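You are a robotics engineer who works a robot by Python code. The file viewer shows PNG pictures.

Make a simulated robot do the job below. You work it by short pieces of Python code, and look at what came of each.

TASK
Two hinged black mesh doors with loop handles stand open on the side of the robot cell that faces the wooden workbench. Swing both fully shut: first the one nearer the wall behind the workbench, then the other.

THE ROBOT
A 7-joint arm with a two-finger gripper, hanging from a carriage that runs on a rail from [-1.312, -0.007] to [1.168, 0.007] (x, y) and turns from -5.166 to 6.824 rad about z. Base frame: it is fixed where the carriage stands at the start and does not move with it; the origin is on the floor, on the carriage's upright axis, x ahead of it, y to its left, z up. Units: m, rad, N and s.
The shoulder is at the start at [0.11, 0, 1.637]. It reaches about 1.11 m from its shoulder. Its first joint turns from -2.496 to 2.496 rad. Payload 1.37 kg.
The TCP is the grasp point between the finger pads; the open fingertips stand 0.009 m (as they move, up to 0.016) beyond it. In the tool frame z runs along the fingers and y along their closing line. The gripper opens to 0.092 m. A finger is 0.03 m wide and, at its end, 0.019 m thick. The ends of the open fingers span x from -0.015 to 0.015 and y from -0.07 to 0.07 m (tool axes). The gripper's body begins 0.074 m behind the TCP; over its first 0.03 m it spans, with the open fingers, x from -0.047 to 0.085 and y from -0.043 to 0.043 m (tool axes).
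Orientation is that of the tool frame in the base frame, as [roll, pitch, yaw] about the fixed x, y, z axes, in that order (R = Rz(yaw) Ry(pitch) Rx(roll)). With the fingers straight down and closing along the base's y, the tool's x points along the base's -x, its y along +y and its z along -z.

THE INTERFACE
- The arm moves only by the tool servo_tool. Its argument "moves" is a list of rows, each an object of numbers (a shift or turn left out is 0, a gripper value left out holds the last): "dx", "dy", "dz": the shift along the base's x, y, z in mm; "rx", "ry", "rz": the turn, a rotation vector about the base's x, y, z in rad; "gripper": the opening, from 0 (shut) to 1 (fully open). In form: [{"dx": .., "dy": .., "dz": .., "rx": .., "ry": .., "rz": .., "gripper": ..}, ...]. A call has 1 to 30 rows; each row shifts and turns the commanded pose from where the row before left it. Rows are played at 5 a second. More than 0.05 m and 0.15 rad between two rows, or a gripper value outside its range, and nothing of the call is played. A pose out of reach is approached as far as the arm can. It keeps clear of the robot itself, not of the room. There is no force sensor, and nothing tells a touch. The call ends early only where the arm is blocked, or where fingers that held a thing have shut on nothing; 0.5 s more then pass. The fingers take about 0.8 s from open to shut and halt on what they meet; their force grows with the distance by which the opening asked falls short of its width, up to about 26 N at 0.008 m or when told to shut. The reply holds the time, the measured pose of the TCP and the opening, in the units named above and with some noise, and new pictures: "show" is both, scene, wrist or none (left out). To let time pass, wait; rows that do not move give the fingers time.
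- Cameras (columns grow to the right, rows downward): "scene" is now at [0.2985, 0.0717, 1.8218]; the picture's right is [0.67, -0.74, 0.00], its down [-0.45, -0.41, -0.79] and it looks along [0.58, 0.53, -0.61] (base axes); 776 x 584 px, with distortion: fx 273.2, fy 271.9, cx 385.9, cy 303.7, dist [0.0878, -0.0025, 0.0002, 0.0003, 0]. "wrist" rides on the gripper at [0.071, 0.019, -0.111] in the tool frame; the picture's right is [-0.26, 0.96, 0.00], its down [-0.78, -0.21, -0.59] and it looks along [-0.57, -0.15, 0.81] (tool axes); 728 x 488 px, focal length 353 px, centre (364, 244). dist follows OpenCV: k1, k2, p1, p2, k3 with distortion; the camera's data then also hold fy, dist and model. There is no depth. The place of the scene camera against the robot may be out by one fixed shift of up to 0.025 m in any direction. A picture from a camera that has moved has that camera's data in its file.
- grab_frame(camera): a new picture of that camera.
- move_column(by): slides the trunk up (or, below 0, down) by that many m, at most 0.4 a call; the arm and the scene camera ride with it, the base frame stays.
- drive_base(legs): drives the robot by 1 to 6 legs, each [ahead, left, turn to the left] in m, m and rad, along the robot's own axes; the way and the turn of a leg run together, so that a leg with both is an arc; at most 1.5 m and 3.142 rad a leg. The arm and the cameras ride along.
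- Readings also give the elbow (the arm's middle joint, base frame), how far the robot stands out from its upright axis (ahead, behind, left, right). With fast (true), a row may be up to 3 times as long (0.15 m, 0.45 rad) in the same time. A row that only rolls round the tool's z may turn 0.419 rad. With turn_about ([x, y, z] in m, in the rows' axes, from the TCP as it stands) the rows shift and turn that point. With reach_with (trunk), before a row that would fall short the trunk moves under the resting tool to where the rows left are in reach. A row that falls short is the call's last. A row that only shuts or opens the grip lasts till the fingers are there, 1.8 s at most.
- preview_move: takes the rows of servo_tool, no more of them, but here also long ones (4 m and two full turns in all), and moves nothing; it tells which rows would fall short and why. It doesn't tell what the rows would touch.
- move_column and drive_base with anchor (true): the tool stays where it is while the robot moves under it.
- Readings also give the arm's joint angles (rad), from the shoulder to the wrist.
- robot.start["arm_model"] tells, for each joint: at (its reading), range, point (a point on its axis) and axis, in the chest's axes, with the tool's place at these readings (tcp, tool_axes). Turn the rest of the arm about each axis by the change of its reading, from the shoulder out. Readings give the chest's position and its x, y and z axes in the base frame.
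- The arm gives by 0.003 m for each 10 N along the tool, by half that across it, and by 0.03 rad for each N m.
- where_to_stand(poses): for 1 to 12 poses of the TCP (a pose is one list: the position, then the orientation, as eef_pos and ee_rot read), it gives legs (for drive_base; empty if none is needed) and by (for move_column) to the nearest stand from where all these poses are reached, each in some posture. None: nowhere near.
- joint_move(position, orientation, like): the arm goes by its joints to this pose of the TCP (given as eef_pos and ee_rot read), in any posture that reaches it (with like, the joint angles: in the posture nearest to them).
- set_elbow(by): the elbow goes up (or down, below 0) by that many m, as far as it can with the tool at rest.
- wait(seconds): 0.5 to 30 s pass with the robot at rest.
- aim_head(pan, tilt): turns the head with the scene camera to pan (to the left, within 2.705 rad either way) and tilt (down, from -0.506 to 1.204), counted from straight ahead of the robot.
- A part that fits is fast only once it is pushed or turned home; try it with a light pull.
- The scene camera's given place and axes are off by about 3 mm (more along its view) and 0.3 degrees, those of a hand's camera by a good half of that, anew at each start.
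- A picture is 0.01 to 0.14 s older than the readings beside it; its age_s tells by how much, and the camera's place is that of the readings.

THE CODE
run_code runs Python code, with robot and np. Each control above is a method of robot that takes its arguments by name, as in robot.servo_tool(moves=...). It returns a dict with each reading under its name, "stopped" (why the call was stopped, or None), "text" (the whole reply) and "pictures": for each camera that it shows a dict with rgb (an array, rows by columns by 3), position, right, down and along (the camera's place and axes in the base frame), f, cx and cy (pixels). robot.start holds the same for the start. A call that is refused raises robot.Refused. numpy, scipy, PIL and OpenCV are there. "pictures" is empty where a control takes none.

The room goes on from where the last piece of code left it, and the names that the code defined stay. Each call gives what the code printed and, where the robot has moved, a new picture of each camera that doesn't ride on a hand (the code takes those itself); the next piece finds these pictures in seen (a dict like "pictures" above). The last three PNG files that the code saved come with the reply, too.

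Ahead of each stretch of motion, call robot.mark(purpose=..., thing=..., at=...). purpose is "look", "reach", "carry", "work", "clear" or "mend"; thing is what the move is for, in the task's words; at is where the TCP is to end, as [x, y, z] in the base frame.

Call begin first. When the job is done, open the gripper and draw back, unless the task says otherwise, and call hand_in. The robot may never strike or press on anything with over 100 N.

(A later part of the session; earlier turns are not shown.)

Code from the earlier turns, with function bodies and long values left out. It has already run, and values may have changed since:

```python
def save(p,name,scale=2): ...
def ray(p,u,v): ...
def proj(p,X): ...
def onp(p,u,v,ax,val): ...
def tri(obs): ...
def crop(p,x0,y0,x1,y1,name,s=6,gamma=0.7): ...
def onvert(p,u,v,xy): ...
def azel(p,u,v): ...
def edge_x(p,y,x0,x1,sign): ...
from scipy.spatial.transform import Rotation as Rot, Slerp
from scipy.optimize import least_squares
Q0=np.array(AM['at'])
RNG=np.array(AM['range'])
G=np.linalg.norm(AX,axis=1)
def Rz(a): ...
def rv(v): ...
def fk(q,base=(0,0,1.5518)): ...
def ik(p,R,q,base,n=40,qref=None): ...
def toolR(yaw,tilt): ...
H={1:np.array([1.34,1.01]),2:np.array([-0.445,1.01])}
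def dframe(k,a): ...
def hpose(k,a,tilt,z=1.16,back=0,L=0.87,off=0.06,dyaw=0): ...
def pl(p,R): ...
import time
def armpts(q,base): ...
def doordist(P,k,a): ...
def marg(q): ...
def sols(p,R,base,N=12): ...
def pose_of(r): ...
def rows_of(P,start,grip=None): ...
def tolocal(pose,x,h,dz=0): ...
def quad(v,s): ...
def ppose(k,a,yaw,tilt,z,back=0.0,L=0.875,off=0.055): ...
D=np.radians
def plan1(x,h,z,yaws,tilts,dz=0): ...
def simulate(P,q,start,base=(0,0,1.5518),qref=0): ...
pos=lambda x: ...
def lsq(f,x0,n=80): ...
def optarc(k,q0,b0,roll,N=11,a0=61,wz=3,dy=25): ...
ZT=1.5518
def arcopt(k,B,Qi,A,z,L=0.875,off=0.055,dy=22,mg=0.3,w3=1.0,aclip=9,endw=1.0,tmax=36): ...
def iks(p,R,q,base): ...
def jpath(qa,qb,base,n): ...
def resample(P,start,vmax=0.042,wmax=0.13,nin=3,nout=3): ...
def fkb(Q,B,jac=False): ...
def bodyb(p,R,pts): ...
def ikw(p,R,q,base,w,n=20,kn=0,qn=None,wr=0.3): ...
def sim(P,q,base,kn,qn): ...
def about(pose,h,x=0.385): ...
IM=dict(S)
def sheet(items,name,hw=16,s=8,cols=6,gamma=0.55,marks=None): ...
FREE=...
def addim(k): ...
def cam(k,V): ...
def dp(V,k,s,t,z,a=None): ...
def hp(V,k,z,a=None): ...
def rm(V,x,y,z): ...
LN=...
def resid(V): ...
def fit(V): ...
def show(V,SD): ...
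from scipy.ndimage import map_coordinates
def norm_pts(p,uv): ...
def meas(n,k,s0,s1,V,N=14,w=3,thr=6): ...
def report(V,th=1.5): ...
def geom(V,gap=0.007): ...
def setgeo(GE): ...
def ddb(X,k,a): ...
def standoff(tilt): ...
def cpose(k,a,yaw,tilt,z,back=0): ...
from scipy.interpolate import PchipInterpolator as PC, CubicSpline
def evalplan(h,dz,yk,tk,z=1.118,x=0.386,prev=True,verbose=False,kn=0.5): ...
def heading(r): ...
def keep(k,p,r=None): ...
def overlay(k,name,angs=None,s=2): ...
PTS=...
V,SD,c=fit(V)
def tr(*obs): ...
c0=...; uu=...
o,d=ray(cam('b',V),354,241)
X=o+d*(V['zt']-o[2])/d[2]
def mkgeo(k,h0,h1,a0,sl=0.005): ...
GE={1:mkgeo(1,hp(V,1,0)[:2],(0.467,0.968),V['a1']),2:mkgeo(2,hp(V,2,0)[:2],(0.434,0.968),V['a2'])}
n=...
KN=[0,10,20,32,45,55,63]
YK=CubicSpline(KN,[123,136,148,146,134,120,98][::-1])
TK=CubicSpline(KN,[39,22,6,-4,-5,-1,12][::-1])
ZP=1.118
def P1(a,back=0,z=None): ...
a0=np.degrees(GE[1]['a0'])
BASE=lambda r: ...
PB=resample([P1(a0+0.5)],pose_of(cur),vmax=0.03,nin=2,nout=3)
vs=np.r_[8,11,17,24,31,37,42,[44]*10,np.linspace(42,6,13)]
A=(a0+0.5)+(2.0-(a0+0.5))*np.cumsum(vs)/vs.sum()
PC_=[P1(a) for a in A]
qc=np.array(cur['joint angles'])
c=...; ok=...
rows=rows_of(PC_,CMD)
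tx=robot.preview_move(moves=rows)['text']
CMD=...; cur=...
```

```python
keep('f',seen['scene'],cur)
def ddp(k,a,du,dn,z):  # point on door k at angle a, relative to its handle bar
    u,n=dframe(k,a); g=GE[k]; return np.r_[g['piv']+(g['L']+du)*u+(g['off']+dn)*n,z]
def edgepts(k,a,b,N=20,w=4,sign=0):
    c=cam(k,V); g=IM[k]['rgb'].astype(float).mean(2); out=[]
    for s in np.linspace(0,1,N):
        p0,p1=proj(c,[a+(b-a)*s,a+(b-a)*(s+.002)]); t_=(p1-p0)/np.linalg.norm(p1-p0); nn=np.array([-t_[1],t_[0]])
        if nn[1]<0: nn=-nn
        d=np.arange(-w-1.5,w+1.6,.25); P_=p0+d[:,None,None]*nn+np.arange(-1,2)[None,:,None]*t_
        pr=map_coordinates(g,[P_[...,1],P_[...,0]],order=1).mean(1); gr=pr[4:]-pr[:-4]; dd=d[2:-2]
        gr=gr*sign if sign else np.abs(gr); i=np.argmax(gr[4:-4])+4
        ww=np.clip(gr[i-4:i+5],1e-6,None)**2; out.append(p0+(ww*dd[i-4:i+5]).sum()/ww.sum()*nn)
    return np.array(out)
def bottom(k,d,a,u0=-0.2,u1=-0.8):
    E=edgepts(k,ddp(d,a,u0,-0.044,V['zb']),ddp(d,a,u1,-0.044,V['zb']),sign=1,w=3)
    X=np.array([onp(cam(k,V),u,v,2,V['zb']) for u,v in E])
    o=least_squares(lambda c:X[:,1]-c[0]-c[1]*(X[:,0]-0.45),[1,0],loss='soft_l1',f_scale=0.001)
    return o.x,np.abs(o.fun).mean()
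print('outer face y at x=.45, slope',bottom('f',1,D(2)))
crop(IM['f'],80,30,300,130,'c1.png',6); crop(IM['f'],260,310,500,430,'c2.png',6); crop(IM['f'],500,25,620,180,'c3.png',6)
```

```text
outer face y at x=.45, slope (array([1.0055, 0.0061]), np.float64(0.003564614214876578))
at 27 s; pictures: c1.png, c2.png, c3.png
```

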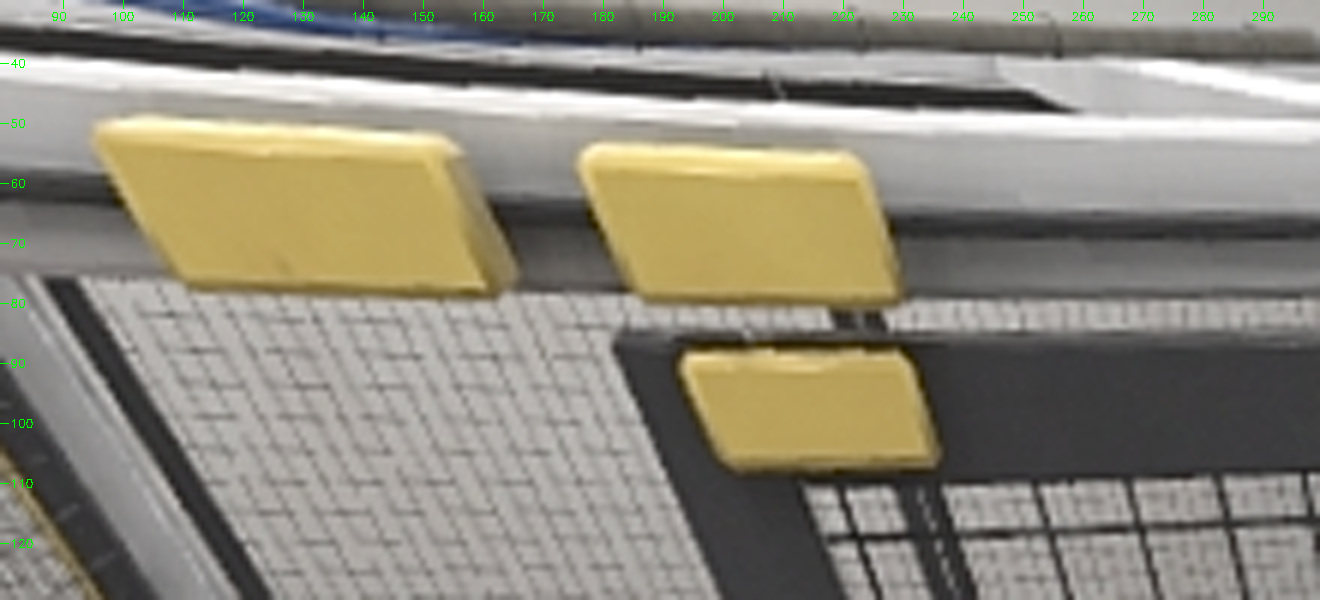

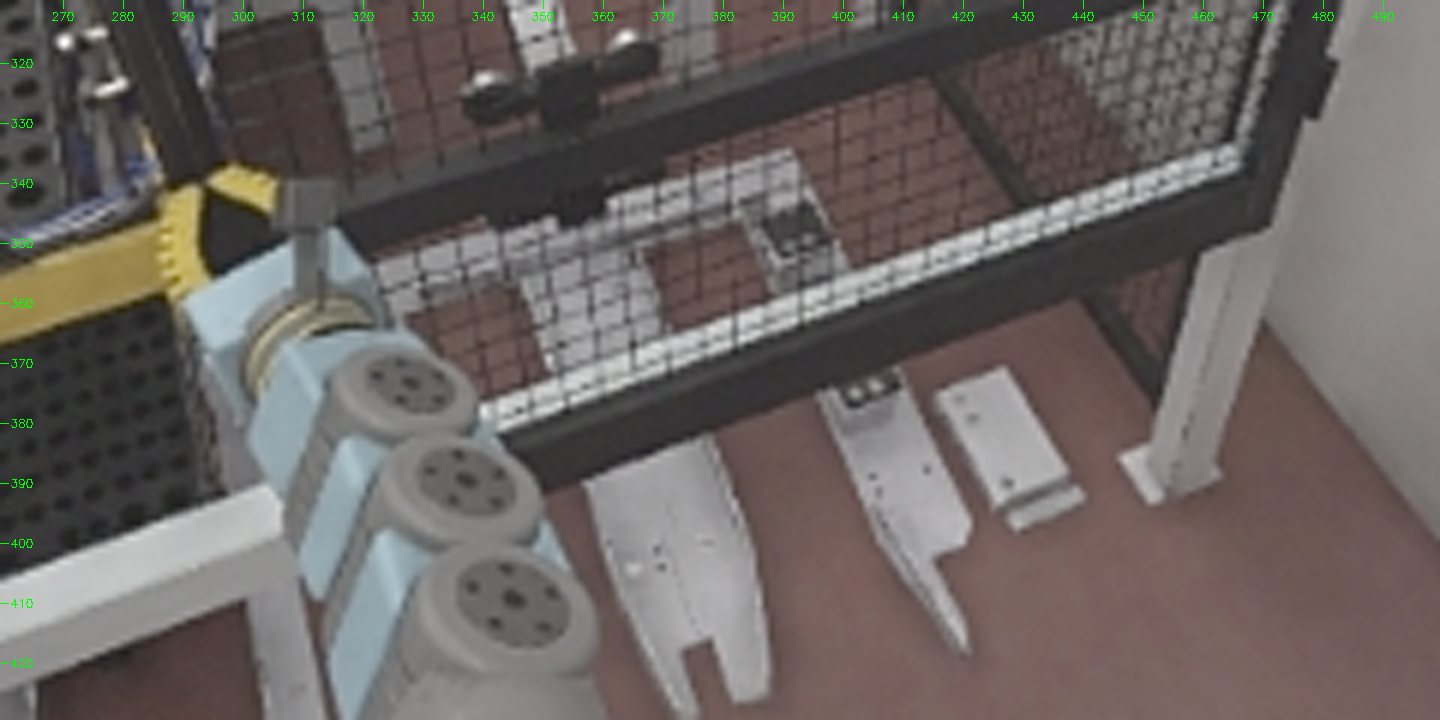

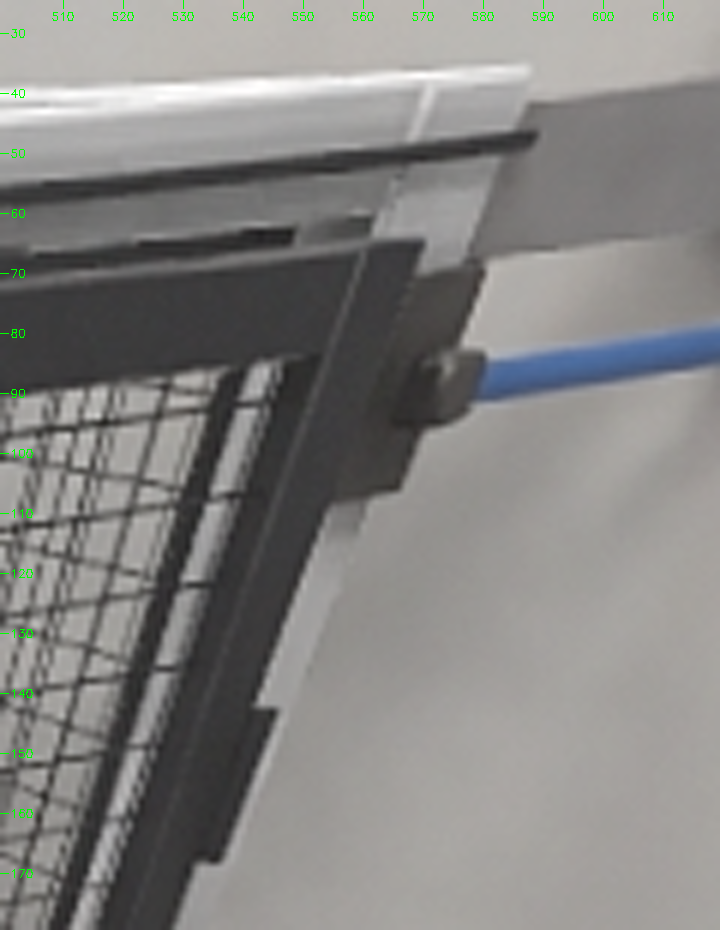

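```python
for uv in [(356.5,389.8),(378.5,381.5),(395.5,375),(409,369.7),(437,360),(459,352),(471.5,347.3)]: print(onp(cam('f',V),*uv,2,V['zb']))
E=edgepts('f',ddp(1,D(2),-.2,-0.044,V['zb']),ddp(1,D(2),-.8,-0.044,V['zb']),sign=1,w=3)
print(np.array([onp(cam('f',V),u,v,2,V['zb'])[:2] for u,v in E]).T)
print('model',ddp(1,D(2),-.2,-0.044,V['zb']),ddp(1,D(2),-.8,-0.044,V['zb']))
print('top corners',onp(cam('f',V),181.3,86.5,1,0.986),onp(cam('f',V),570.5,64.5,1,1.02))
# handle bar from the wrist picture: its two silhouettes
c=cam('W5',V)
print([azel(c,*uv) for uv in [(278.5,1),(317,98),(346,180)]],[azel(c,*uv) for uv in [(331,1),(378,165)]],[azel(c,*uv) for uv in [(396,1),(421,160)]],c['position'])
crop(IM['W5'],250,0,470,200,'c1.png',5,0.45)
```

```text
[0.6676 1.0068 0.5653]
[0.7858 1.0075 0.5653]
[0.8818 1.009  0.5653]
[0.9612 1.0111 0.5653]
[1.1301 1.0091 0.5653]
[1.2713 1.0102 0.5653]
[1.355  1.0121 0.5653]
[[0.6662 0.698  0.7298 0.7616 0.7933 0.825  0.8567 0.8884 0.9175 0.9487
  0.9831 1.0147 1.0461 1.0777 1.1089 1.1404 1.1719 1.2034 1.2345 1.2617]
 [1.0071 1.0074 1.0072 1.0072 1.0076 1.0076 1.0082 1.0084 0.9817 0.9832
  1.0087 1.0092 1.0089 1.0098 1.0092 1.0099 1.0106 1.0112 1.0106 0.9964]]
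model [0.6668 0.9923 0.5653] [1.2664 1.0133 0.5653]
top corners [0.453  0.986  1.7513] [1.361 1.02  1.749]
[(np.float64(114.88), np.float64(-6.78)), (np.float64(114.47), np.float64(-19.43)), (np.float64(114.6), np.float64(-32.25))] [(np.float64(108.22), np.float64(-8.73)), (np.float64(108.04), np.float64(-31.61))] [(np.float64(99.73), np.float64(-11.02)), (np.float64(100.15), np.float64(-32.52))] [0.5168 0.8296 1.2012]
at 27 s; pictures: c1.png
```

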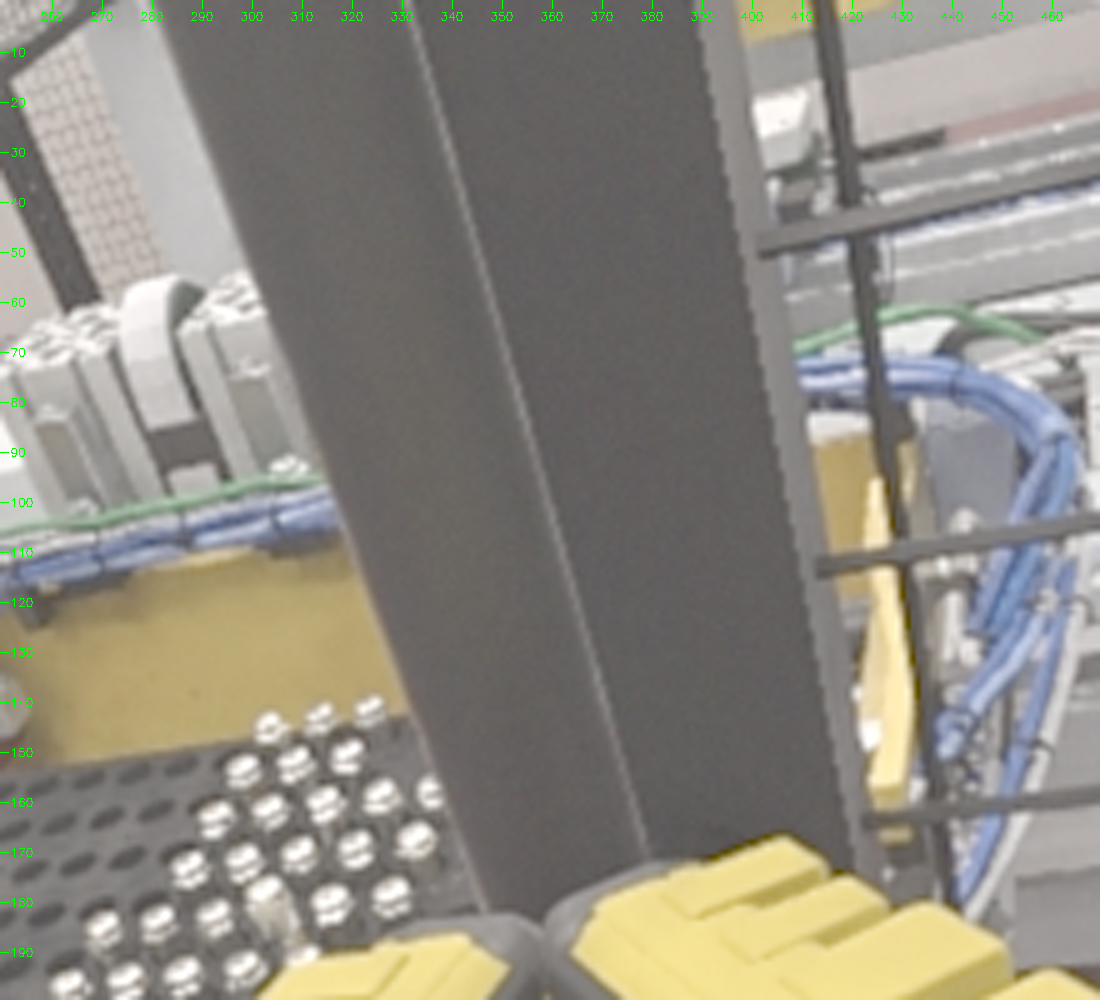

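```python
c=cam('W4',V); l_=azel(c,260,62)[0]; r_=azel(c,326,75)[0]; print('bar dia',D(l_-r_)*np.linalg.norm(c['position'][:2]-GE[1]['h0']))
def bottom(k,d,a,u0=-0.2,u1=-0.8,w=3):
    E=edgepts(k,ddp(d,a,u0,-0.044,V['zb']),ddp(d,a,u1,-0.044,V['zb']),sign=1,w=w,N=40)
    X=np.array([onp(cam(k,V),u,v,2,V['zb']) for u,v in E]); m=np.ones(len(X),bool); c_=np.array([0,np.median(X[:,1])])
    for th in (0.012,0.004,0.002,0.0015):
        m=np.abs(X[:,1]-np.polyval(c_,X[:,0]-.45))<th; c_=np.polyfit(X[m,0]-.45,X[m,1],1)
    return c_[::-1],m.sum()
print(bottom('f',1,D(.6)))
Rf=toolR(D(100),D(11)); pf=np.r_[np.array([0.466,0.967])-standoff(D(11))*Rf[:2,2]/np.linalg.norm(Rf[:2,2]),ZP]
w_=Rot.from_matrix(Rf@CMD[1].T).as_rotvec()
PD=[(CMD[0]+(pf-CMD[0])*s,rv(w_*s)@CMD[1]) for s in (0.22,0.48,0.7,0.87,1)]
rows=rows_of(PD,CMD); tx=robot.preview_move(moves=rows)['text']; print(tx,pf)
if tx.startswith('every'):
    robot.mark(purpose='work',thing='the door nearer the wall',at=[float(v) for v in pf])
    cur=robot.servo_tool(moves=rows,show='both'); print(cur['text']); CMD=PD[-1]
    print('err',pose_of(cur)[0]-CMD[0],Rot.from_matrix(pose_of(cur)[1]@CMD[1].T).as_rotvec())
    keep('W6',cur['pictures']['wrist']); save(IM['W6'],'w6.png'); keep('g',cur['pictures']['scene'],cur)
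    print(bottom('g',1,D(.5)))
```

```text
bar dia 0.015023314526963986
(array([1.0052, 0.0071]), np.int64(34))
every row is in reach [0.4705 0.9418 1.118 ]
time: 28.7
eef_pos: [0.4702, 0.9369, 1.1158]
ee_rot: [-3.134, -1.384, 1.746]
width: 0.0
joint angles: [0.164, 0.291, -0.333, 0.065, 1.62, -0.077, 1.044]
elbow: [0.517, 0.4768, 1.2269]
joints allow a turn about the tool's z of: [2.967, -4.712]
trunk travel left (down, up): [-0.468, 0.113]
robot x, y, heading: [0.3858, 0.0004, 1.034]
stands out: [0.868, 0.141, 0.428, 0.1]
chest position: [0.3858, 0.0007, 1.5521]
chest axes: [[0.5123, 0.8588, -0.0011], [-0.8588, 0.5123, -0.0008], [-0.0001, 0.0013, 1.0]]
head pan, tilt: [0.15, 0.75]
err [-0.0003 -0.0049 -0.0022] [0.0049 0.0023 0.0081]
(array([1.0047, 0.0072]), np.int64(32))
at 29 s; pictures: scene, w6.png
```

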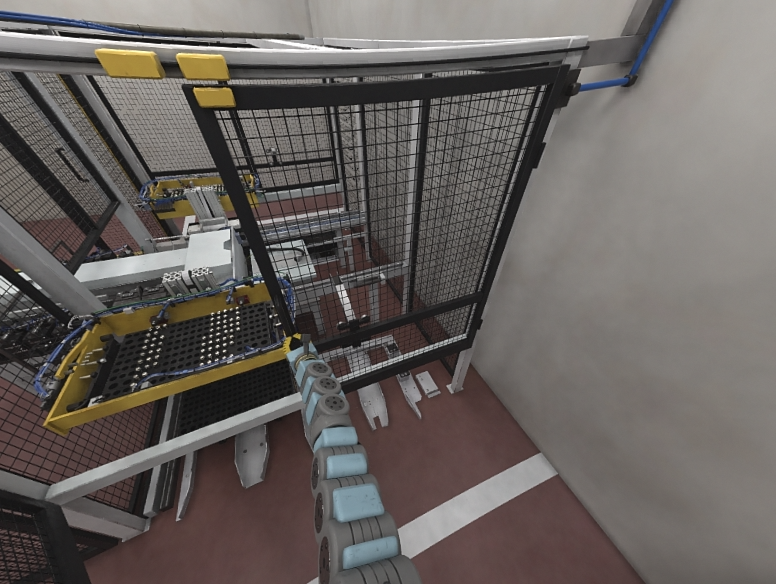

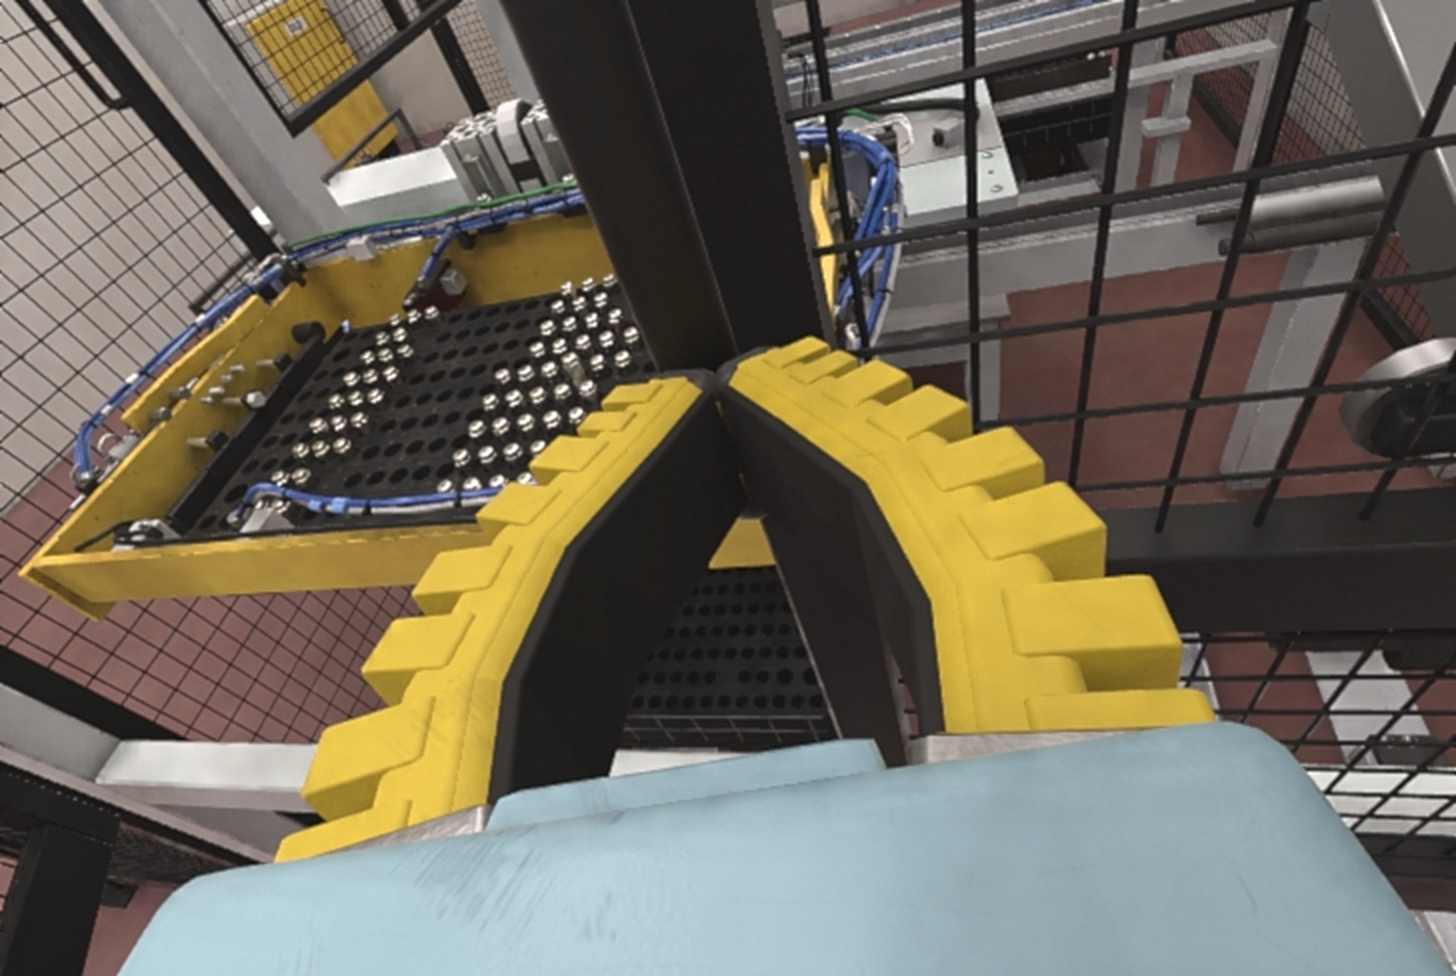

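```python
qd=np.array([1.066,0.478,0.162,0.007,0.593,-0.68,0.808]); qB=np.array([1.096,0.546,0.08,-0.157,0.574,-0.597,0.613]); qC=np.array([0.332,0.267,-0.396,0.058,1.531,-0.11,0.998]); qD=np.array(cur['joint angles'])
B=np.array([0.3858,1.0333,ZT])
for kn in (0,0.1,0.5,1):
    print(kn)
    for nm,P_,qa,qb in (('B',PB,qd,qB),('C',PC_,qB,qC),('D',PD,qC,qD)):
        print('  ',nm,'target=drive end',(sim(P_+P_[-1:]*2,qa,B,kn,qd)[0][-1]-qb).round(2),' target=call start',(sim(P_+P_[-1:]*2,qa,B,kn,qa)[0][-1]-qb).round(2))
c=cam('W6',V); print([azel(c,*uv) for uv in [(250,1),(292,98),(328,180)]],[azel(c,*uv) for uv in [(313,1),(366,172)]],c['position'])
crop(IM['W6'],230,0,470,200,'c1.png',5,0.45)
```

```text
0
   B target=drive end [-0.24 -0.02  0.17  0.04 -0.04 -0.04 -0.03]  target=call start [-0.24 -0.02  0.17  0.04 -0.04 -0.04 -0.03]
   C target=drive end [ 0.07  0.04 -0.04 -0.07  0.5  -0.   -0.47]  target=call start [ 0.07  0.04 -0.04 -0.07  0.5  -0.   -0.47]
   D target=drive end [-0.02  0.    0.01 -0.    0.01  0.    0.  ]  target=call start [-0.02  0.    0.01 -0.    0.01  0.    0.  ]
0.1
   B target=drive end [-0.18 -0.02  0.13  0.03 -0.04 -0.03 -0.03]  target=call start [-0.18 -0.02  0.13  0.03 -0.04 -0.03 -0.03]
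   C target=drive end [-0.03 -0.01  0.01  0.02 -0.11 -0.    0.11]  target=call start [-0.01 -0.01  0.    0.01 -0.06  0.    0.05]
   D target=drive end [-0.05 -0.    0.02  0.01 -0.12  0.    0.15]  target=call start [-0.02  0.    0.01 -0.    0.01  0.    0.  ]
0.5
   B target=drive end [-0.07 -0.01  0.06  0.01 -0.02 -0.01 -0.02]  target=call start [-0.07 -0.01  0.06  0.01 -0.02 -0.01 -0.02]
   C target=drive end [-0.06 -0.02  0.02  0.03 -0.19 -0.    0.2 ]  target=call start [-0.03 -0.01  0.01  0.02 -0.12 -0.    0.12]
   D target=drive end [-0.07 -0.01  0.04  0.02 -0.2  -0.    0.24]  target=call start [-0.02  0.    0.01 -0.    0.01  0.    0.  ]
1
   B target=drive end [-0.05 -0.    0.04  0.01 -0.01 -0.01 -0.01]  target=call start [-0.05 -0.    0.04  0.01 -0.01 -0.01 -0.01]
   C target=drive end [-0.05 -0.01  0.02  0.03 -0.18 -0.    0.18]  target=call start [-0.03 -0.01  0.01  0.02 -0.12 -0.    0.12]
   D target=drive end [-0.08 -0.01  0.04  0.02 -0.2  -0.    0.24]  target=call start [-0.02  0.    0.01 -0.    0.01  0.    0.  ]
[(np.float64(115.25), np.float64(-7.92)), (np.float64(115.12), np.float64(-20.42)), (np.float64(114.89), np.float64(-33.45))] [(np.float64(107.4), np.float64(-10.32)), (np.float64(107.53), np.float64(-34.34))] [0.508  0.8517 1.204 ]
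at 29 s; pictures: c1.png
```

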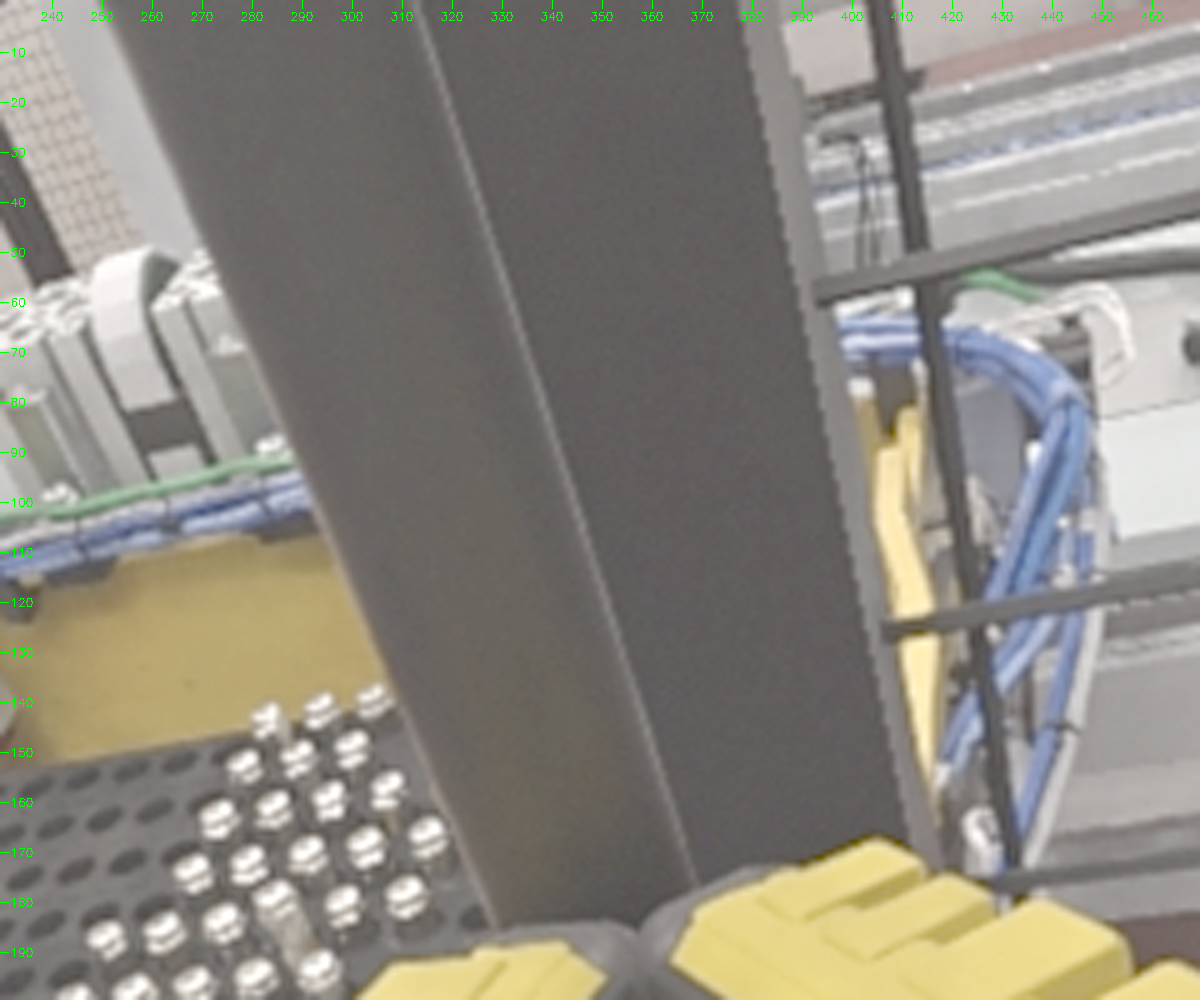

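```python
GE[1]=mkgeo(1,GE[1]['h0'],(0.4665,0.959),V['a1'],sl=0.007)
GE[2]=mkgeo(2,GE[2]['h0'],(0.433,0.959),V['a2'],sl=0.007); setgeo(GE); print(GE)
a2=np.degrees(GE[2]['a0'])
def P2(a,back=0): 
    am=a+0.8
    return cpose(2,D(a),D(180-YK(am)),D(TK(am)),ZP,back)
def tipdist(p,R,k,a):
    X=np.stack([p+0.01*R[...,2],p-0.045*R[...,2]],-2); rad=np.array([0.022,0.05])
    u,n=dframe(k,a); g=GE[k]; d=X[...,:2]-H[k]; U=d@u; N=d@n
    d1=np.sqrt(pos(U-g['L']-0.014)**2+pos(np.abs(N-(g['off']-0.056))-0.012)**2+1e-8)
    d2=np.sqrt((U-g['L'])**2+(N-g['off'])**2+pos(np.abs(X[...,2]-1.17)-0.09)**2)-0.008
    return np.minimum(d1,d2)-rad
pS=(CMD[0]-0.06*CMD[1][:,2],CMD[1]); qS=sim(resample([pS],CMD),qD,B,0.3,qD)[0][-1]
pE=P2(a2+0.5); pPre=(pE[0]+np.array([-0.022,-0.045,-0.004]),toolR(D(60),D(42)))
qE=sim([pPre]*6,np.array([-2.0,0.53,-0.15,-0.15,-0.57,-0.6,-0.6]),B,0.5,np.array([-1.9,0.53,-0.2,-0.15,-0.57,-0.6,-0.6]))[0][-1]; print(qS,qE)
def transfer(Qi,j3t,w3=1.0,cl=0.10):
    N=len(Qi); s=np.linspace(0,1,N+1)[1:]
    req=np.minimum(0.10,0.04+0.5*(1-s))
    def f(X):
        M=len(X); Q=np.concatenate([np.broadcast_to(np.stack([qD,qS]),(M,2,7)),X.reshape(M,N,7)],1)
        p,R,pts=fkb(Q,B); Bd=bodyb(p,R,pts)[:,2:]; QE=Q*G
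        m=np.minimum(Q-RNG[:,0],RNG[:,1]-Q)*G; m[...,2]+=0.2
        pp=np.concatenate([p,np.broadcast_to(pE[0],(M,1,3))],1); RR=np.concatenate([R,np.broadcast_to(pE[1],(M,1,3,3))],1)
        r=[100*(p[:,-1]-pPre[0]),20*(R[:,-1]-pPre[1]),60*pos(cl-ddb(Bd,2,GE[2]['a0'])),60*pos(req[:,None]-tipdist(p[:,2:],R[:,2:],2,GE[2]['a0'])),5*pos(0.25-m),
           w3*(Q[:,2:,2]-j3t),2*np.diff(QE,2,axis=1),0.7*np.diff(QE,axis=1),6*np.diff(pp,axis=1),15*np.diff(pp,2,axis=1),1.5*np.diff(RR,axis=1),2*np.diff(RR,2,axis=1)]
        return np.concatenate([x.reshape(M,-1) for x in r],1)
    o=lsq(f,Qi.ravel(),60); return o.x.reshape(N,7),o.cost
N=22; s=np.linspace(0,1,N+1)[1:]
qM=np.array([-1.2,0.25,-0.3,-0.2,0.5,-0.15,0.2])
Qi=PC([0,0.5,1],np.stack([qS,qM,qE]))(s); j3t=np.full(N,-0.35)
t=time.time()
for it in range(4):
    Qi,cst=transfer(Qi,j3t,w3=0.5+it)
    p,R,_=fkb(Qi,B); PP=[pS]+list(zip(p,R))+[pE]; ks=10
    T1=resample(PP[:ks+1],CMD,vmax=0.046,nin=3,nout=2); T2=resample(PP[ks+1:],PP[ks],vmax=0.042,nin=2,nout=5)
    q1,e1=sim(T1,qD,B,0.5,qD); q2,e2=sim(T2,q1[-1],B,0.5,q1[-1]); qq=np.r_[q1,q2]
    c=ddb(bodyb(*fkb(qq,B)),2,GE[2]['a0'])
    print(it,round(cst,2),len(T1),len(T2),e1.max().round(3),e2.max().round(3),c.min().round(3),time.time()-t)
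    pa=np.array([x[0] for x in T1+T2]); j3t=np.array([qq[np.argmin(np.linalg.norm(pa-x,axis=1)),2] for x in p])
Ra=np.array([x[1] for x in T1+T2])
print(np.c_[pa,Ra[:,:,2],qq,c.min(1),c.argmin(1),tipdist(pa,Ra,2,GE[2]['a0']).min(1)][::2].round(2))
print(robot.preview_move(moves=rows_of(PP,CMD))['text'])
```

```text
{1: {'piv': array([1.3517, 0.999 ]), 'h0': array([0.9457, 0.2114]), 'h1': array([0.4665, 0.959 ]), 'L': np.float64(0.8854483281128172), 'off': np.float64(0.03380614982742235), 'a0': np.float64(1.0567052375574983), 'a1': 0.007}, 2: {'piv': array([-0.4371,  0.9954]), 'h0': array([-0.0338,  0.2235]), 'h1': array([0.433, 0.959]), 'L': np.float64(0.8698526055955623), 'off': np.float64(0.04247627501207739), 'a0': np.float64(1.0404931444273406), 'a1': -0.007}}
[ 0.7833  0.211  -0.6018 -0.0046  1.3637 -0.0572  0.836 ] [-2.0076  0.6    -0.2553 -0.2307 -0.3811 -0.5143 -0.5375]
0 11.55 27 28 0.0 0.0 0.075 1.3799240589141846
1 9.84 24 28 0.0 0.0 0.066 2.864581346511841
2 9.73 24 28 0.0 0.005 0.032 3.5648560523986816
3 9.88 24 28 0.004 0.111 0.008 5.050245761871338
[[ 0.47  0.93  1.12 -0.17  0.97 -0.19  0.28  0.28 -0.39  0.06  1.56 -0.07
   1.02  0.35  0.    0.66]
 [ 0.48  0.88  1.13 -0.19  0.97 -0.18  0.82  0.2  -0.61 -0.01  1.33 -0.07
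   0.82  0.35  0.    0.64]
 [ 0.46  0.82  1.09 -0.35  0.93 -0.1   1.09  0.17 -0.59 -0.08  1.25 -0.16
   0.48  0.35  0.    0.6 ]
 [ 0.44  0.77  1.04 -0.51  0.86 -0.04  1.01  0.2  -0.51 -0.09  1.32 -0.25
   0.22  0.35  0.    0.56]
 [ 0.4   0.71  0.99 -0.66  0.75 -0.02  0.85  0.21 -0.4  -0.09  1.28 -0.33
   0.03  0.35  0.    0.51]
 [ 0.37  0.65  0.94 -0.79  0.62 -0.04  0.71  0.21 -0.32 -0.08  1.17 -0.39
  -0.14  0.35  0.    0.46]
 [ 0.33  0.58  0.9  -0.88  0.46 -0.11  0.62  0.21 -0.27 -0.09  1.04 -0.41
  -0.32  0.35  0.    0.4 ]
 [ 0.3   0.52  0.86 -0.93  0.3  -0.2   0.55  0.23 -0.26 -0.12  0.94 -0.39
  -0.53  0.35  0.    0.34]
 [ 0.26  0.46  0.83 -0.94  0.14 -0.32  0.52  0.24 -0.27 -0.17  0.85 -0.34
  -0.72  0.31 16.    0.27]
 [ 0.23  0.39  0.81 -0.9  -0.01 -0.44  0.51  0.25 -0.31 -0.21  0.75 -0.26
  -0.85  0.26 16.    0.21]
 [ 0.2   0.33  0.79 -0.81 -0.14 -0.57  0.52  0.25 -0.35 -0.26  0.63 -0.17
  -0.91  0.21 15.    0.16]
 [ 0.18  0.27  0.78 -0.72 -0.22 -0.66  0.67  0.22 -0.4  -0.3  -0.03 -0.1
  -0.48  0.17 15.    0.12]
 [ 0.17  0.25  0.78 -0.67 -0.25 -0.7   0.74  0.2  -0.4  -0.3  -0.5  -0.11
  -0.14  0.15 15.    0.11]
 [ 0.15  0.19  0.78 -0.56 -0.3  -0.77  0.55  0.19 -0.41 -0.3  -0.96 -0.1
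   0.3   0.11 15.    0.1 ]
 [ 0.13  0.13  0.78 -0.42 -0.33 -0.84  0.33  0.17 -0.54 -0.3  -1.29 -0.12
   0.75  0.01 15.    0.11]
 [ 0.11  0.07  0.78 -0.3  -0.33 -0.89 -0.08  0.21 -0.62 -0.3  -1.29 -0.12
   1.06  0.03 13.    0.13]
 [ 0.08  0.03  0.79 -0.18 -0.31 -0.93 -0.62  0.3  -0.63 -0.3  -1.35 -0.08
   1.49  0.06 10.    0.15]
 [ 0.04  0.01  0.8  -0.04 -0.26 -0.97 -0.39  0.17 -0.61 -0.24 -1.28 -0.26
   0.83  0.07 10.    0.16]
 [ 0.01  0.01  0.82  0.09 -0.17 -0.98 -0.37  0.05 -0.6  -0.14 -1.44 -0.4
   0.39  0.08 11.    0.17]
 [-0.03  0.01  0.85  0.2  -0.04 -0.98 -0.1  -0.17 -0.53 -0.08 -2.17 -0.5
  -0.06  0.13 10.    0.18]
 [-0.06  0.02  0.9   0.29  0.11 -0.95  0.34 -0.25 -0.33 -0.15 -2.74 -0.6
  -0.19  0.14  9.    0.18]
 [-0.09  0.04  0.95  0.34  0.27 -0.9   0.15 -0.3  -0.42 -0.09 -2.86 -0.61
  -0.46  0.17  9.    0.16]
 [-0.1   0.07  1.01  0.36  0.43 -0.83  0.02 -0.26 -0.52 -0.15 -2.86 -0.68
  -0.67  0.15 16.    0.13]
 [-0.09  0.12  1.08  0.36  0.58 -0.73 -0.17 -0.23 -0.63 -0.13 -2.86 -0.68
  -0.93  0.12 16.    0.08]
 [-0.07  0.16  1.11  0.4   0.65 -0.64 -0.12 -0.2  -0.63 -0.15 -2.86 -0.68
  -1.02  0.08 16.    0.03]
 [-0.06  0.19  1.12  0.47  0.66 -0.58 -0.11 -0.18 -0.63 -0.14 -2.86 -0.68
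  -0.99  0.05 16.    0.  ]]
every row is in reach
at 29 s; pictures: scene
```

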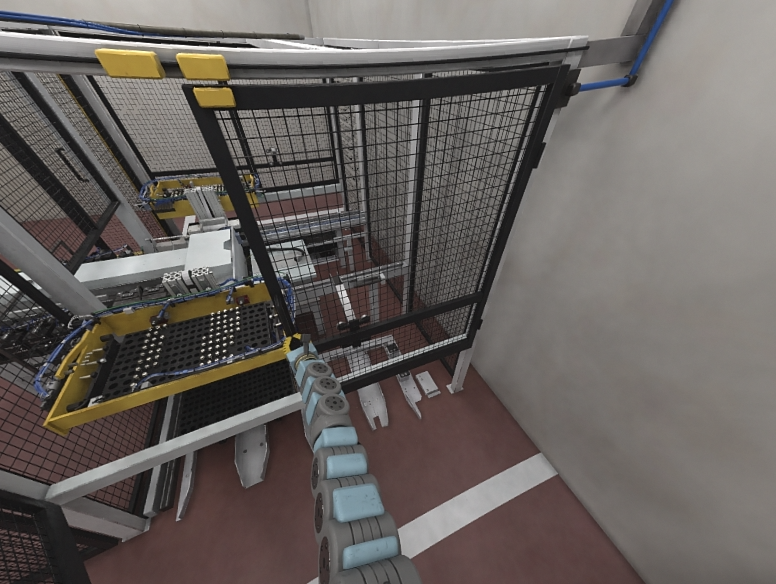

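```python
RS=toolR(D(106),D(10))
PR_=[(CMD[0]+np.array([0.004,-0.025,-0.003]),CMD[1]),(CMD[0]+np.array([0.004,-0.06,-0.022]),toolR(D(102),D(10.5))),(CMD[0]+np.array([-0.004,-0.11,-0.06]),RS)]
TR=resample(PR_,CMD,vmax=0.035,nin=2,nout=1)
qs,es=sim(TR,qD,B,0.5,qD); qS=qs[-1]; print(len(TR),qs.round(2),es.max()); print(robot.preview_move(moves=rows_of(TR,CMD))['text'])
def planM(qS,cl=0.10,dev=0.15):
    s=np.linspace(0,1,21)[None,:,None]; N2=9
    def parts(X):
        qM=X[:,None,:7]; Q1=qS+(qM-qS)*s; Q2=X.reshape(len(X),N2,7)
        return Q1,Q2
    def f(X):
        M=len(X); Q1,Q2=parts(X); p1,R1,t1=fkb(Q1,B); p2,R2,t2=fkb(Q2,B)
        d=p1[:,-1:]-p1[:,:1]; d=d/np.linalg.norm(d,axis=-1,keepdims=True); e=p1-p1[:,:1]; off=np.linalg.norm(e-(e*d).sum(-1,keepdims=True)*d+1e-9,axis=-1)
        m=np.minimum(Q2-RNG[:,0],RNG[:,1]-Q2)*G; pp=np.concatenate([p2,np.broadcast_to(pE[0],(M,1,3))],1)
        r=[80*pos(cl-ddb(bodyb(p1,R1,t1),2,GE[2]['a0'])),80*pos(cl-tipdist(p1,R1,2,GE[2]['a0'])),80*pos(cl-ddb(bodyb(p2,R2,t2),2,GE[2]['a0'])),80*pos(0.08-tipdist(p2[:,:-1],R2[:,:-1],2,GE[2]['a0'])),
           80*pos(off-dev),80*pos(p1[:,-1:,2]-p1[...,2]-0.025),80*pos(p1[...,1]-p1[:,:1,1]),5*pos(0.3-m),
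           100*(p2[:,-1]-pPre[0]),20*(R2[:,-1]-pPre[1]),1.5*Q2[...,2],8*np.diff(p1,axis=1),6*np.diff(pp,axis=1),15*np.diff(pp,2,axis=1),0.9*np.diff(Q1*G,axis=1),0.6*np.diff(Q2*G,axis=1),2*np.diff(Q2*G,2,axis=1),2*np.diff(Q2[...,0],axis=1),np.diff(R2,axis=1),3*pos(0.6+3*Q2[...,5])]
        return np.concatenate([x.reshape(M,-1) for x in r],1)
    x0=np.linspace([-2.1,0.25,0,-0.2,-0.5,-0.25,-0.5],[-2.2,0.53,0,-0.15,-0.57,-0.6,-0.6],N2).ravel()
    o=lsq(f,x0,100); Q1,Q2=parts(o.x[None]); return Q1[0],Q2[0],o.cost
Q1,Q2,cst=planM(qS); print(cst)
def tab(Q):
    p,R,t_=fkb(Q,B); c=ddb(bodyb(p,R,t_),2,GE[2]['a0'])
    for row in np.c_[p,R[:,:,2],Q,c.min(1),c.argmin(1),tipdist(p,R,2,GE[2]['a0']).min(1)]: print(' '.join('%5.2f'%v for v in row))
tab(Q1[::2]); print(); tab(Q2)
p,R,_=fkb(Q2,B); T2=resample(list(zip(p[1:],R[1:]))+[pE],(p[0],R[0]),vmax=0.044,nin=2,nout=5)
print(len(T2))
for kn in (0.1,1):
    q2,e2=sim(T2,Q2[0],B,kn,Q2[0]); print(kn,e2.max()); tab(q2[::-2][::-1])
A2=(a2+0.5)+(1.5-(a2+0.5))*np.cumsum(vs)/vs.sum(); T3=[P2(a) for a in A2]+[P2(0.5),P2(-0.8)]
q3,e3=sim(T3,q2[-1],B,0.3,q2[-1]); print(e3.max(),ddb(bodyb(*fkb(q3[:30],B)),2,D(A2)).min()); print(q3[1::3].round(2))
```

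```text
6 [[ 0.24  0.28 -0.37  0.06  1.58 -0.07  1.03]
 [ 0.41  0.26 -0.45  0.05  1.49 -0.07  0.97]
 [ 0.59  0.22 -0.51  0.03  1.4  -0.09  0.89]
 [ 0.74  0.19 -0.54  0.01  1.33 -0.1   0.81]
 [ 0.9   0.16 -0.56 -0.02  1.28 -0.12  0.71]
 [ 0.96  0.16 -0.57 -0.04  1.31 -0.13  0.63]] 9.889906260972833e-05
every row is in reach
6.040154415046484
 0.47  0.83  1.06 -0.27  0.95 -0.17  0.96  0.16 -0.57 -0.04  1.31 -0.13  0.63  0.35  0.00  0.61
 0.33  0.79  0.98 -0.47  0.82 -0.32  0.75  0.15 -0.52 -0.03  0.94 -0.13  0.56  0.35  0.00  0.49
 0.23  0.72  0.90 -0.59  0.64 -0.49  0.54  0.14 -0.47 -0.02  0.56 -0.13  0.49  0.35  0.00  0.37
 0.16  0.63  0.82 -0.61  0.44 -0.66  0.33  0.13 -0.43 -0.01  0.19 -0.13  0.41  0.24 16.00  0.27
 0.13  0.54  0.75 -0.53  0.28 -0.80  0.13  0.12 -0.38  0.00 -0.18 -0.13  0.34  0.17 16.00  0.20
 0.14  0.46  0.69 -0.38  0.18 -0.91 -0.08  0.11 -0.33  0.01 -0.55 -0.14  0.27  0.14 16.00  0.16
 0.17  0.41  0.65 -0.20  0.18 -0.96 -0.29  0.09 -0.29  0.03 -0.92 -0.14  0.20  0.14 13.00  0.15
 0.20  0.38  0.63 -0.07  0.28 -0.96 -0.50  0.08 -0.24  0.04 -1.29 -0.14  0.12  0.12 13.00  0.16
 0.21  0.38  0.62 -0.03  0.43 -0.90 -0.71  0.07 -0.20  0.05 -1.66 -0.14  0.05  0.12 13.00  0.16
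 0.21  0.38  0.63 -0.10  0.57 -0.82 -0.92  0.06 -0.15  0.06 -2.03 -0.15 -0.02  0.12 13.00  0.16
 0.18  0.38  0.65 -0.28  0.64 -0.72 -1.13  0.05 -0.10  0.07 -2.40 -0.15 -0.10  0.12 14.00  0.14

 0.18  0.38  0.65 -0.28  0.64 -0.72 -1.13  0.05 -0.10  0.07 -2.40 -0.15 -0.10  0.12 14.00  0.14
 0.17  0.31  0.67 -0.18  0.76 -0.62 -1.40  0.05 -0.15  0.05 -2.13 -0.30 -0.14  0.10 15.00  0.10
 0.15  0.24  0.71 -0.06  0.83 -0.56 -1.64  0.09 -0.21  0.02 -1.81 -0.42 -0.19  0.10 15.00  0.08
 0.12  0.18  0.76  0.07  0.85 -0.53 -1.83  0.16 -0.26 -0.01 -1.47 -0.50 -0.23  0.11 15.00  0.08
 0.07  0.14  0.83  0.18  0.84 -0.51 -1.96  0.25 -0.27 -0.04 -1.15 -0.56 -0.28  0.13 15.00  0.08
 0.01  0.12  0.90  0.27  0.81 -0.53 -2.04  0.35 -0.27 -0.07 -0.87 -0.58 -0.33  0.15 15.00  0.09
-0.04  0.11  0.98  0.32  0.76 -0.57 -2.07  0.44 -0.25 -0.12 -0.66 -0.58 -0.40  0.15  7.00  0.10
-0.07  0.12  1.06  0.35  0.70 -0.63 -2.06  0.52 -0.25 -0.17 -0.50 -0.56 -0.47  0.14  7.00  0.08
-0.08  0.15  1.11  0.38  0.64 -0.66 -2.00  0.59 -0.26 -0.22 -0.39 -0.52 -0.54  0.12  7.00  0.05
21
0.1 8.451377006675808e-05
 0.17  0.36  0.65 -0.26  0.66 -0.70 -1.11  0.04 -0.12  0.08 -2.40 -0.17 -0.14  0.12 15.00  0.13
 0.17  0.30  0.67 -0.16  0.77 -0.62 -1.13  0.05 -0.20  0.02 -2.40 -0.32 -0.12  0.10 15.00  0.09
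 0.15  0.23  0.71 -0.04  0.83 -0.56 -1.55  0.11 -0.25 -0.02 -1.87 -0.44 -0.14  0.10 15.00  0.08
 0.11  0.18  0.77  0.09  0.85 -0.52 -1.82  0.16 -0.27  0.00 -1.47 -0.51 -0.27  0.11 15.00  0.08
 0.07  0.14  0.83  0.18  0.84 -0.51 -1.93  0.21 -0.29  0.01 -1.24 -0.58 -0.38  0.13 15.00  0.08
 0.02  0.12  0.89  0.26  0.81 -0.52 -1.92  0.25 -0.32  0.03 -1.13 -0.63 -0.50  0.14 15.00  0.08
-0.02  0.11  0.96  0.31  0.77 -0.56 -1.86  0.29 -0.37  0.04 -1.07 -0.67 -0.61  0.16 16.00  0.10
-0.06  0.11  1.04  0.34  0.72 -0.61 -1.74  0.40 -0.43 -0.02 -0.79 -0.67 -0.55  0.12  7.00  0.09
-0.08  0.15  1.10  0.37  0.66 -0.66 -1.57  0.47 -0.51 -0.05 -0.58 -0.68 -0.57  0.08  7.00  0.05
-0.07  0.18  1.12  0.45  0.66 -0.60 -1.58  0.50 -0.48 -0.08 -0.51 -0.68 -0.55  0.07  8.00  0.02
-0.06  0.20  1.12  0.49  0.67 -0.56 -1.60  0.51 -0.46 -0.09 -0.51 -0.68 -0.53  0.06  8.00 -0.00
1 8.561313002206447e-05
 0.17  0.36  0.65 -0.26  0.66 -0.70 -1.11  0.04 -0.12  0.08 -2.40 -0.17 -0.14  0.12 15.00  0.13
 0.17  0.30  0.67 -0.16  0.77 -0.62 -1.13  0.05 -0.20  0.02 -2.40 -0.32 -0.12  0.10 15.00  0.09
 0.15  0.23  0.71 -0.04  0.83 -0.56 -1.55  0.11 -0.25 -0.02 -1.87 -0.44 -0.14  0.10 15.00  0.08
 0.11  0.18  0.77  0.09  0.85 -0.52 -1.82  0.16 -0.27  0.00 -1.47 -0.51 -0.27  0.11 15.00  0.08
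 0.07  0.14  0.83  0.18  0.84 -0.51 -1.93  0.21 -0.29  0.02 -1.25 -0.58 -0.40  0.13 15.00  0.08
 0.02  0.12  0.89  0.26  0.81 -0.52 -1.92  0.25 -0.32  0.04 -1.15 -0.63 -0.52  0.14 15.00  0.08
-0.02  0.11  0.96  0.31  0.77 -0.56 -1.87  0.29 -0.37  0.05 -1.08 -0.68 -0.63  0.16 16.00  0.10
-0.06  0.11  1.04  0.34  0.72 -0.61 -1.75  0.40 -0.43 -0.03 -0.77 -0.67 -0.54  0.12  7.00  0.09
-0.08  0.15  1.10  0.37  0.66 -0.66 -1.57  0.47 -0.51 -0.05 -0.59 -0.68 -0.58  0.08  7.00  0.05
-0.07  0.18  1.12  0.45  0.66 -0.60 -1.57  0.50 -0.49 -0.07 -0.52 -0.68 -0.55  0.07  8.00  0.02
-0.06  0.20  1.12  0.49  0.67 -0.56 -1.60  0.51 -0.46 -0.09 -0.52 -0.68 -0.53  0.06  8.00 -0.00
7.847542666649323e-05 0.06287183022271096
[[-1.6   0.51 -0.45 -0.1  -0.5  -0.68 -0.5 ]
 [-1.61  0.52 -0.41 -0.16 -0.46 -0.68 -0.4 ]
 [-1.55  0.52 -0.35 -0.22 -0.51 -0.68 -0.3 ]
 [-1.43  0.51 -0.29 -0.28 -0.68 -0.64 -0.25]
 [-1.03  0.5  -0.43 -0.3  -0.9  -0.64 -0.22]
 [-0.58  0.48 -0.55 -0.3  -1.27 -0.62 -0.28]
 [-0.35  0.48 -0.53 -0.3  -1.66 -0.57 -0.33]
 [-0.29  0.5  -0.46 -0.29 -1.99 -0.5  -0.35]
 [-0.35  0.51 -0.34 -0.3  -2.26 -0.42 -0.29]
 [-0.37  0.52 -0.27 -0.29 -2.44 -0.37 -0.27]
 [-0.27  0.51 -0.25 -0.23 -2.62 -0.28 -0.31]]
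at 29 s; pictures: scene
```

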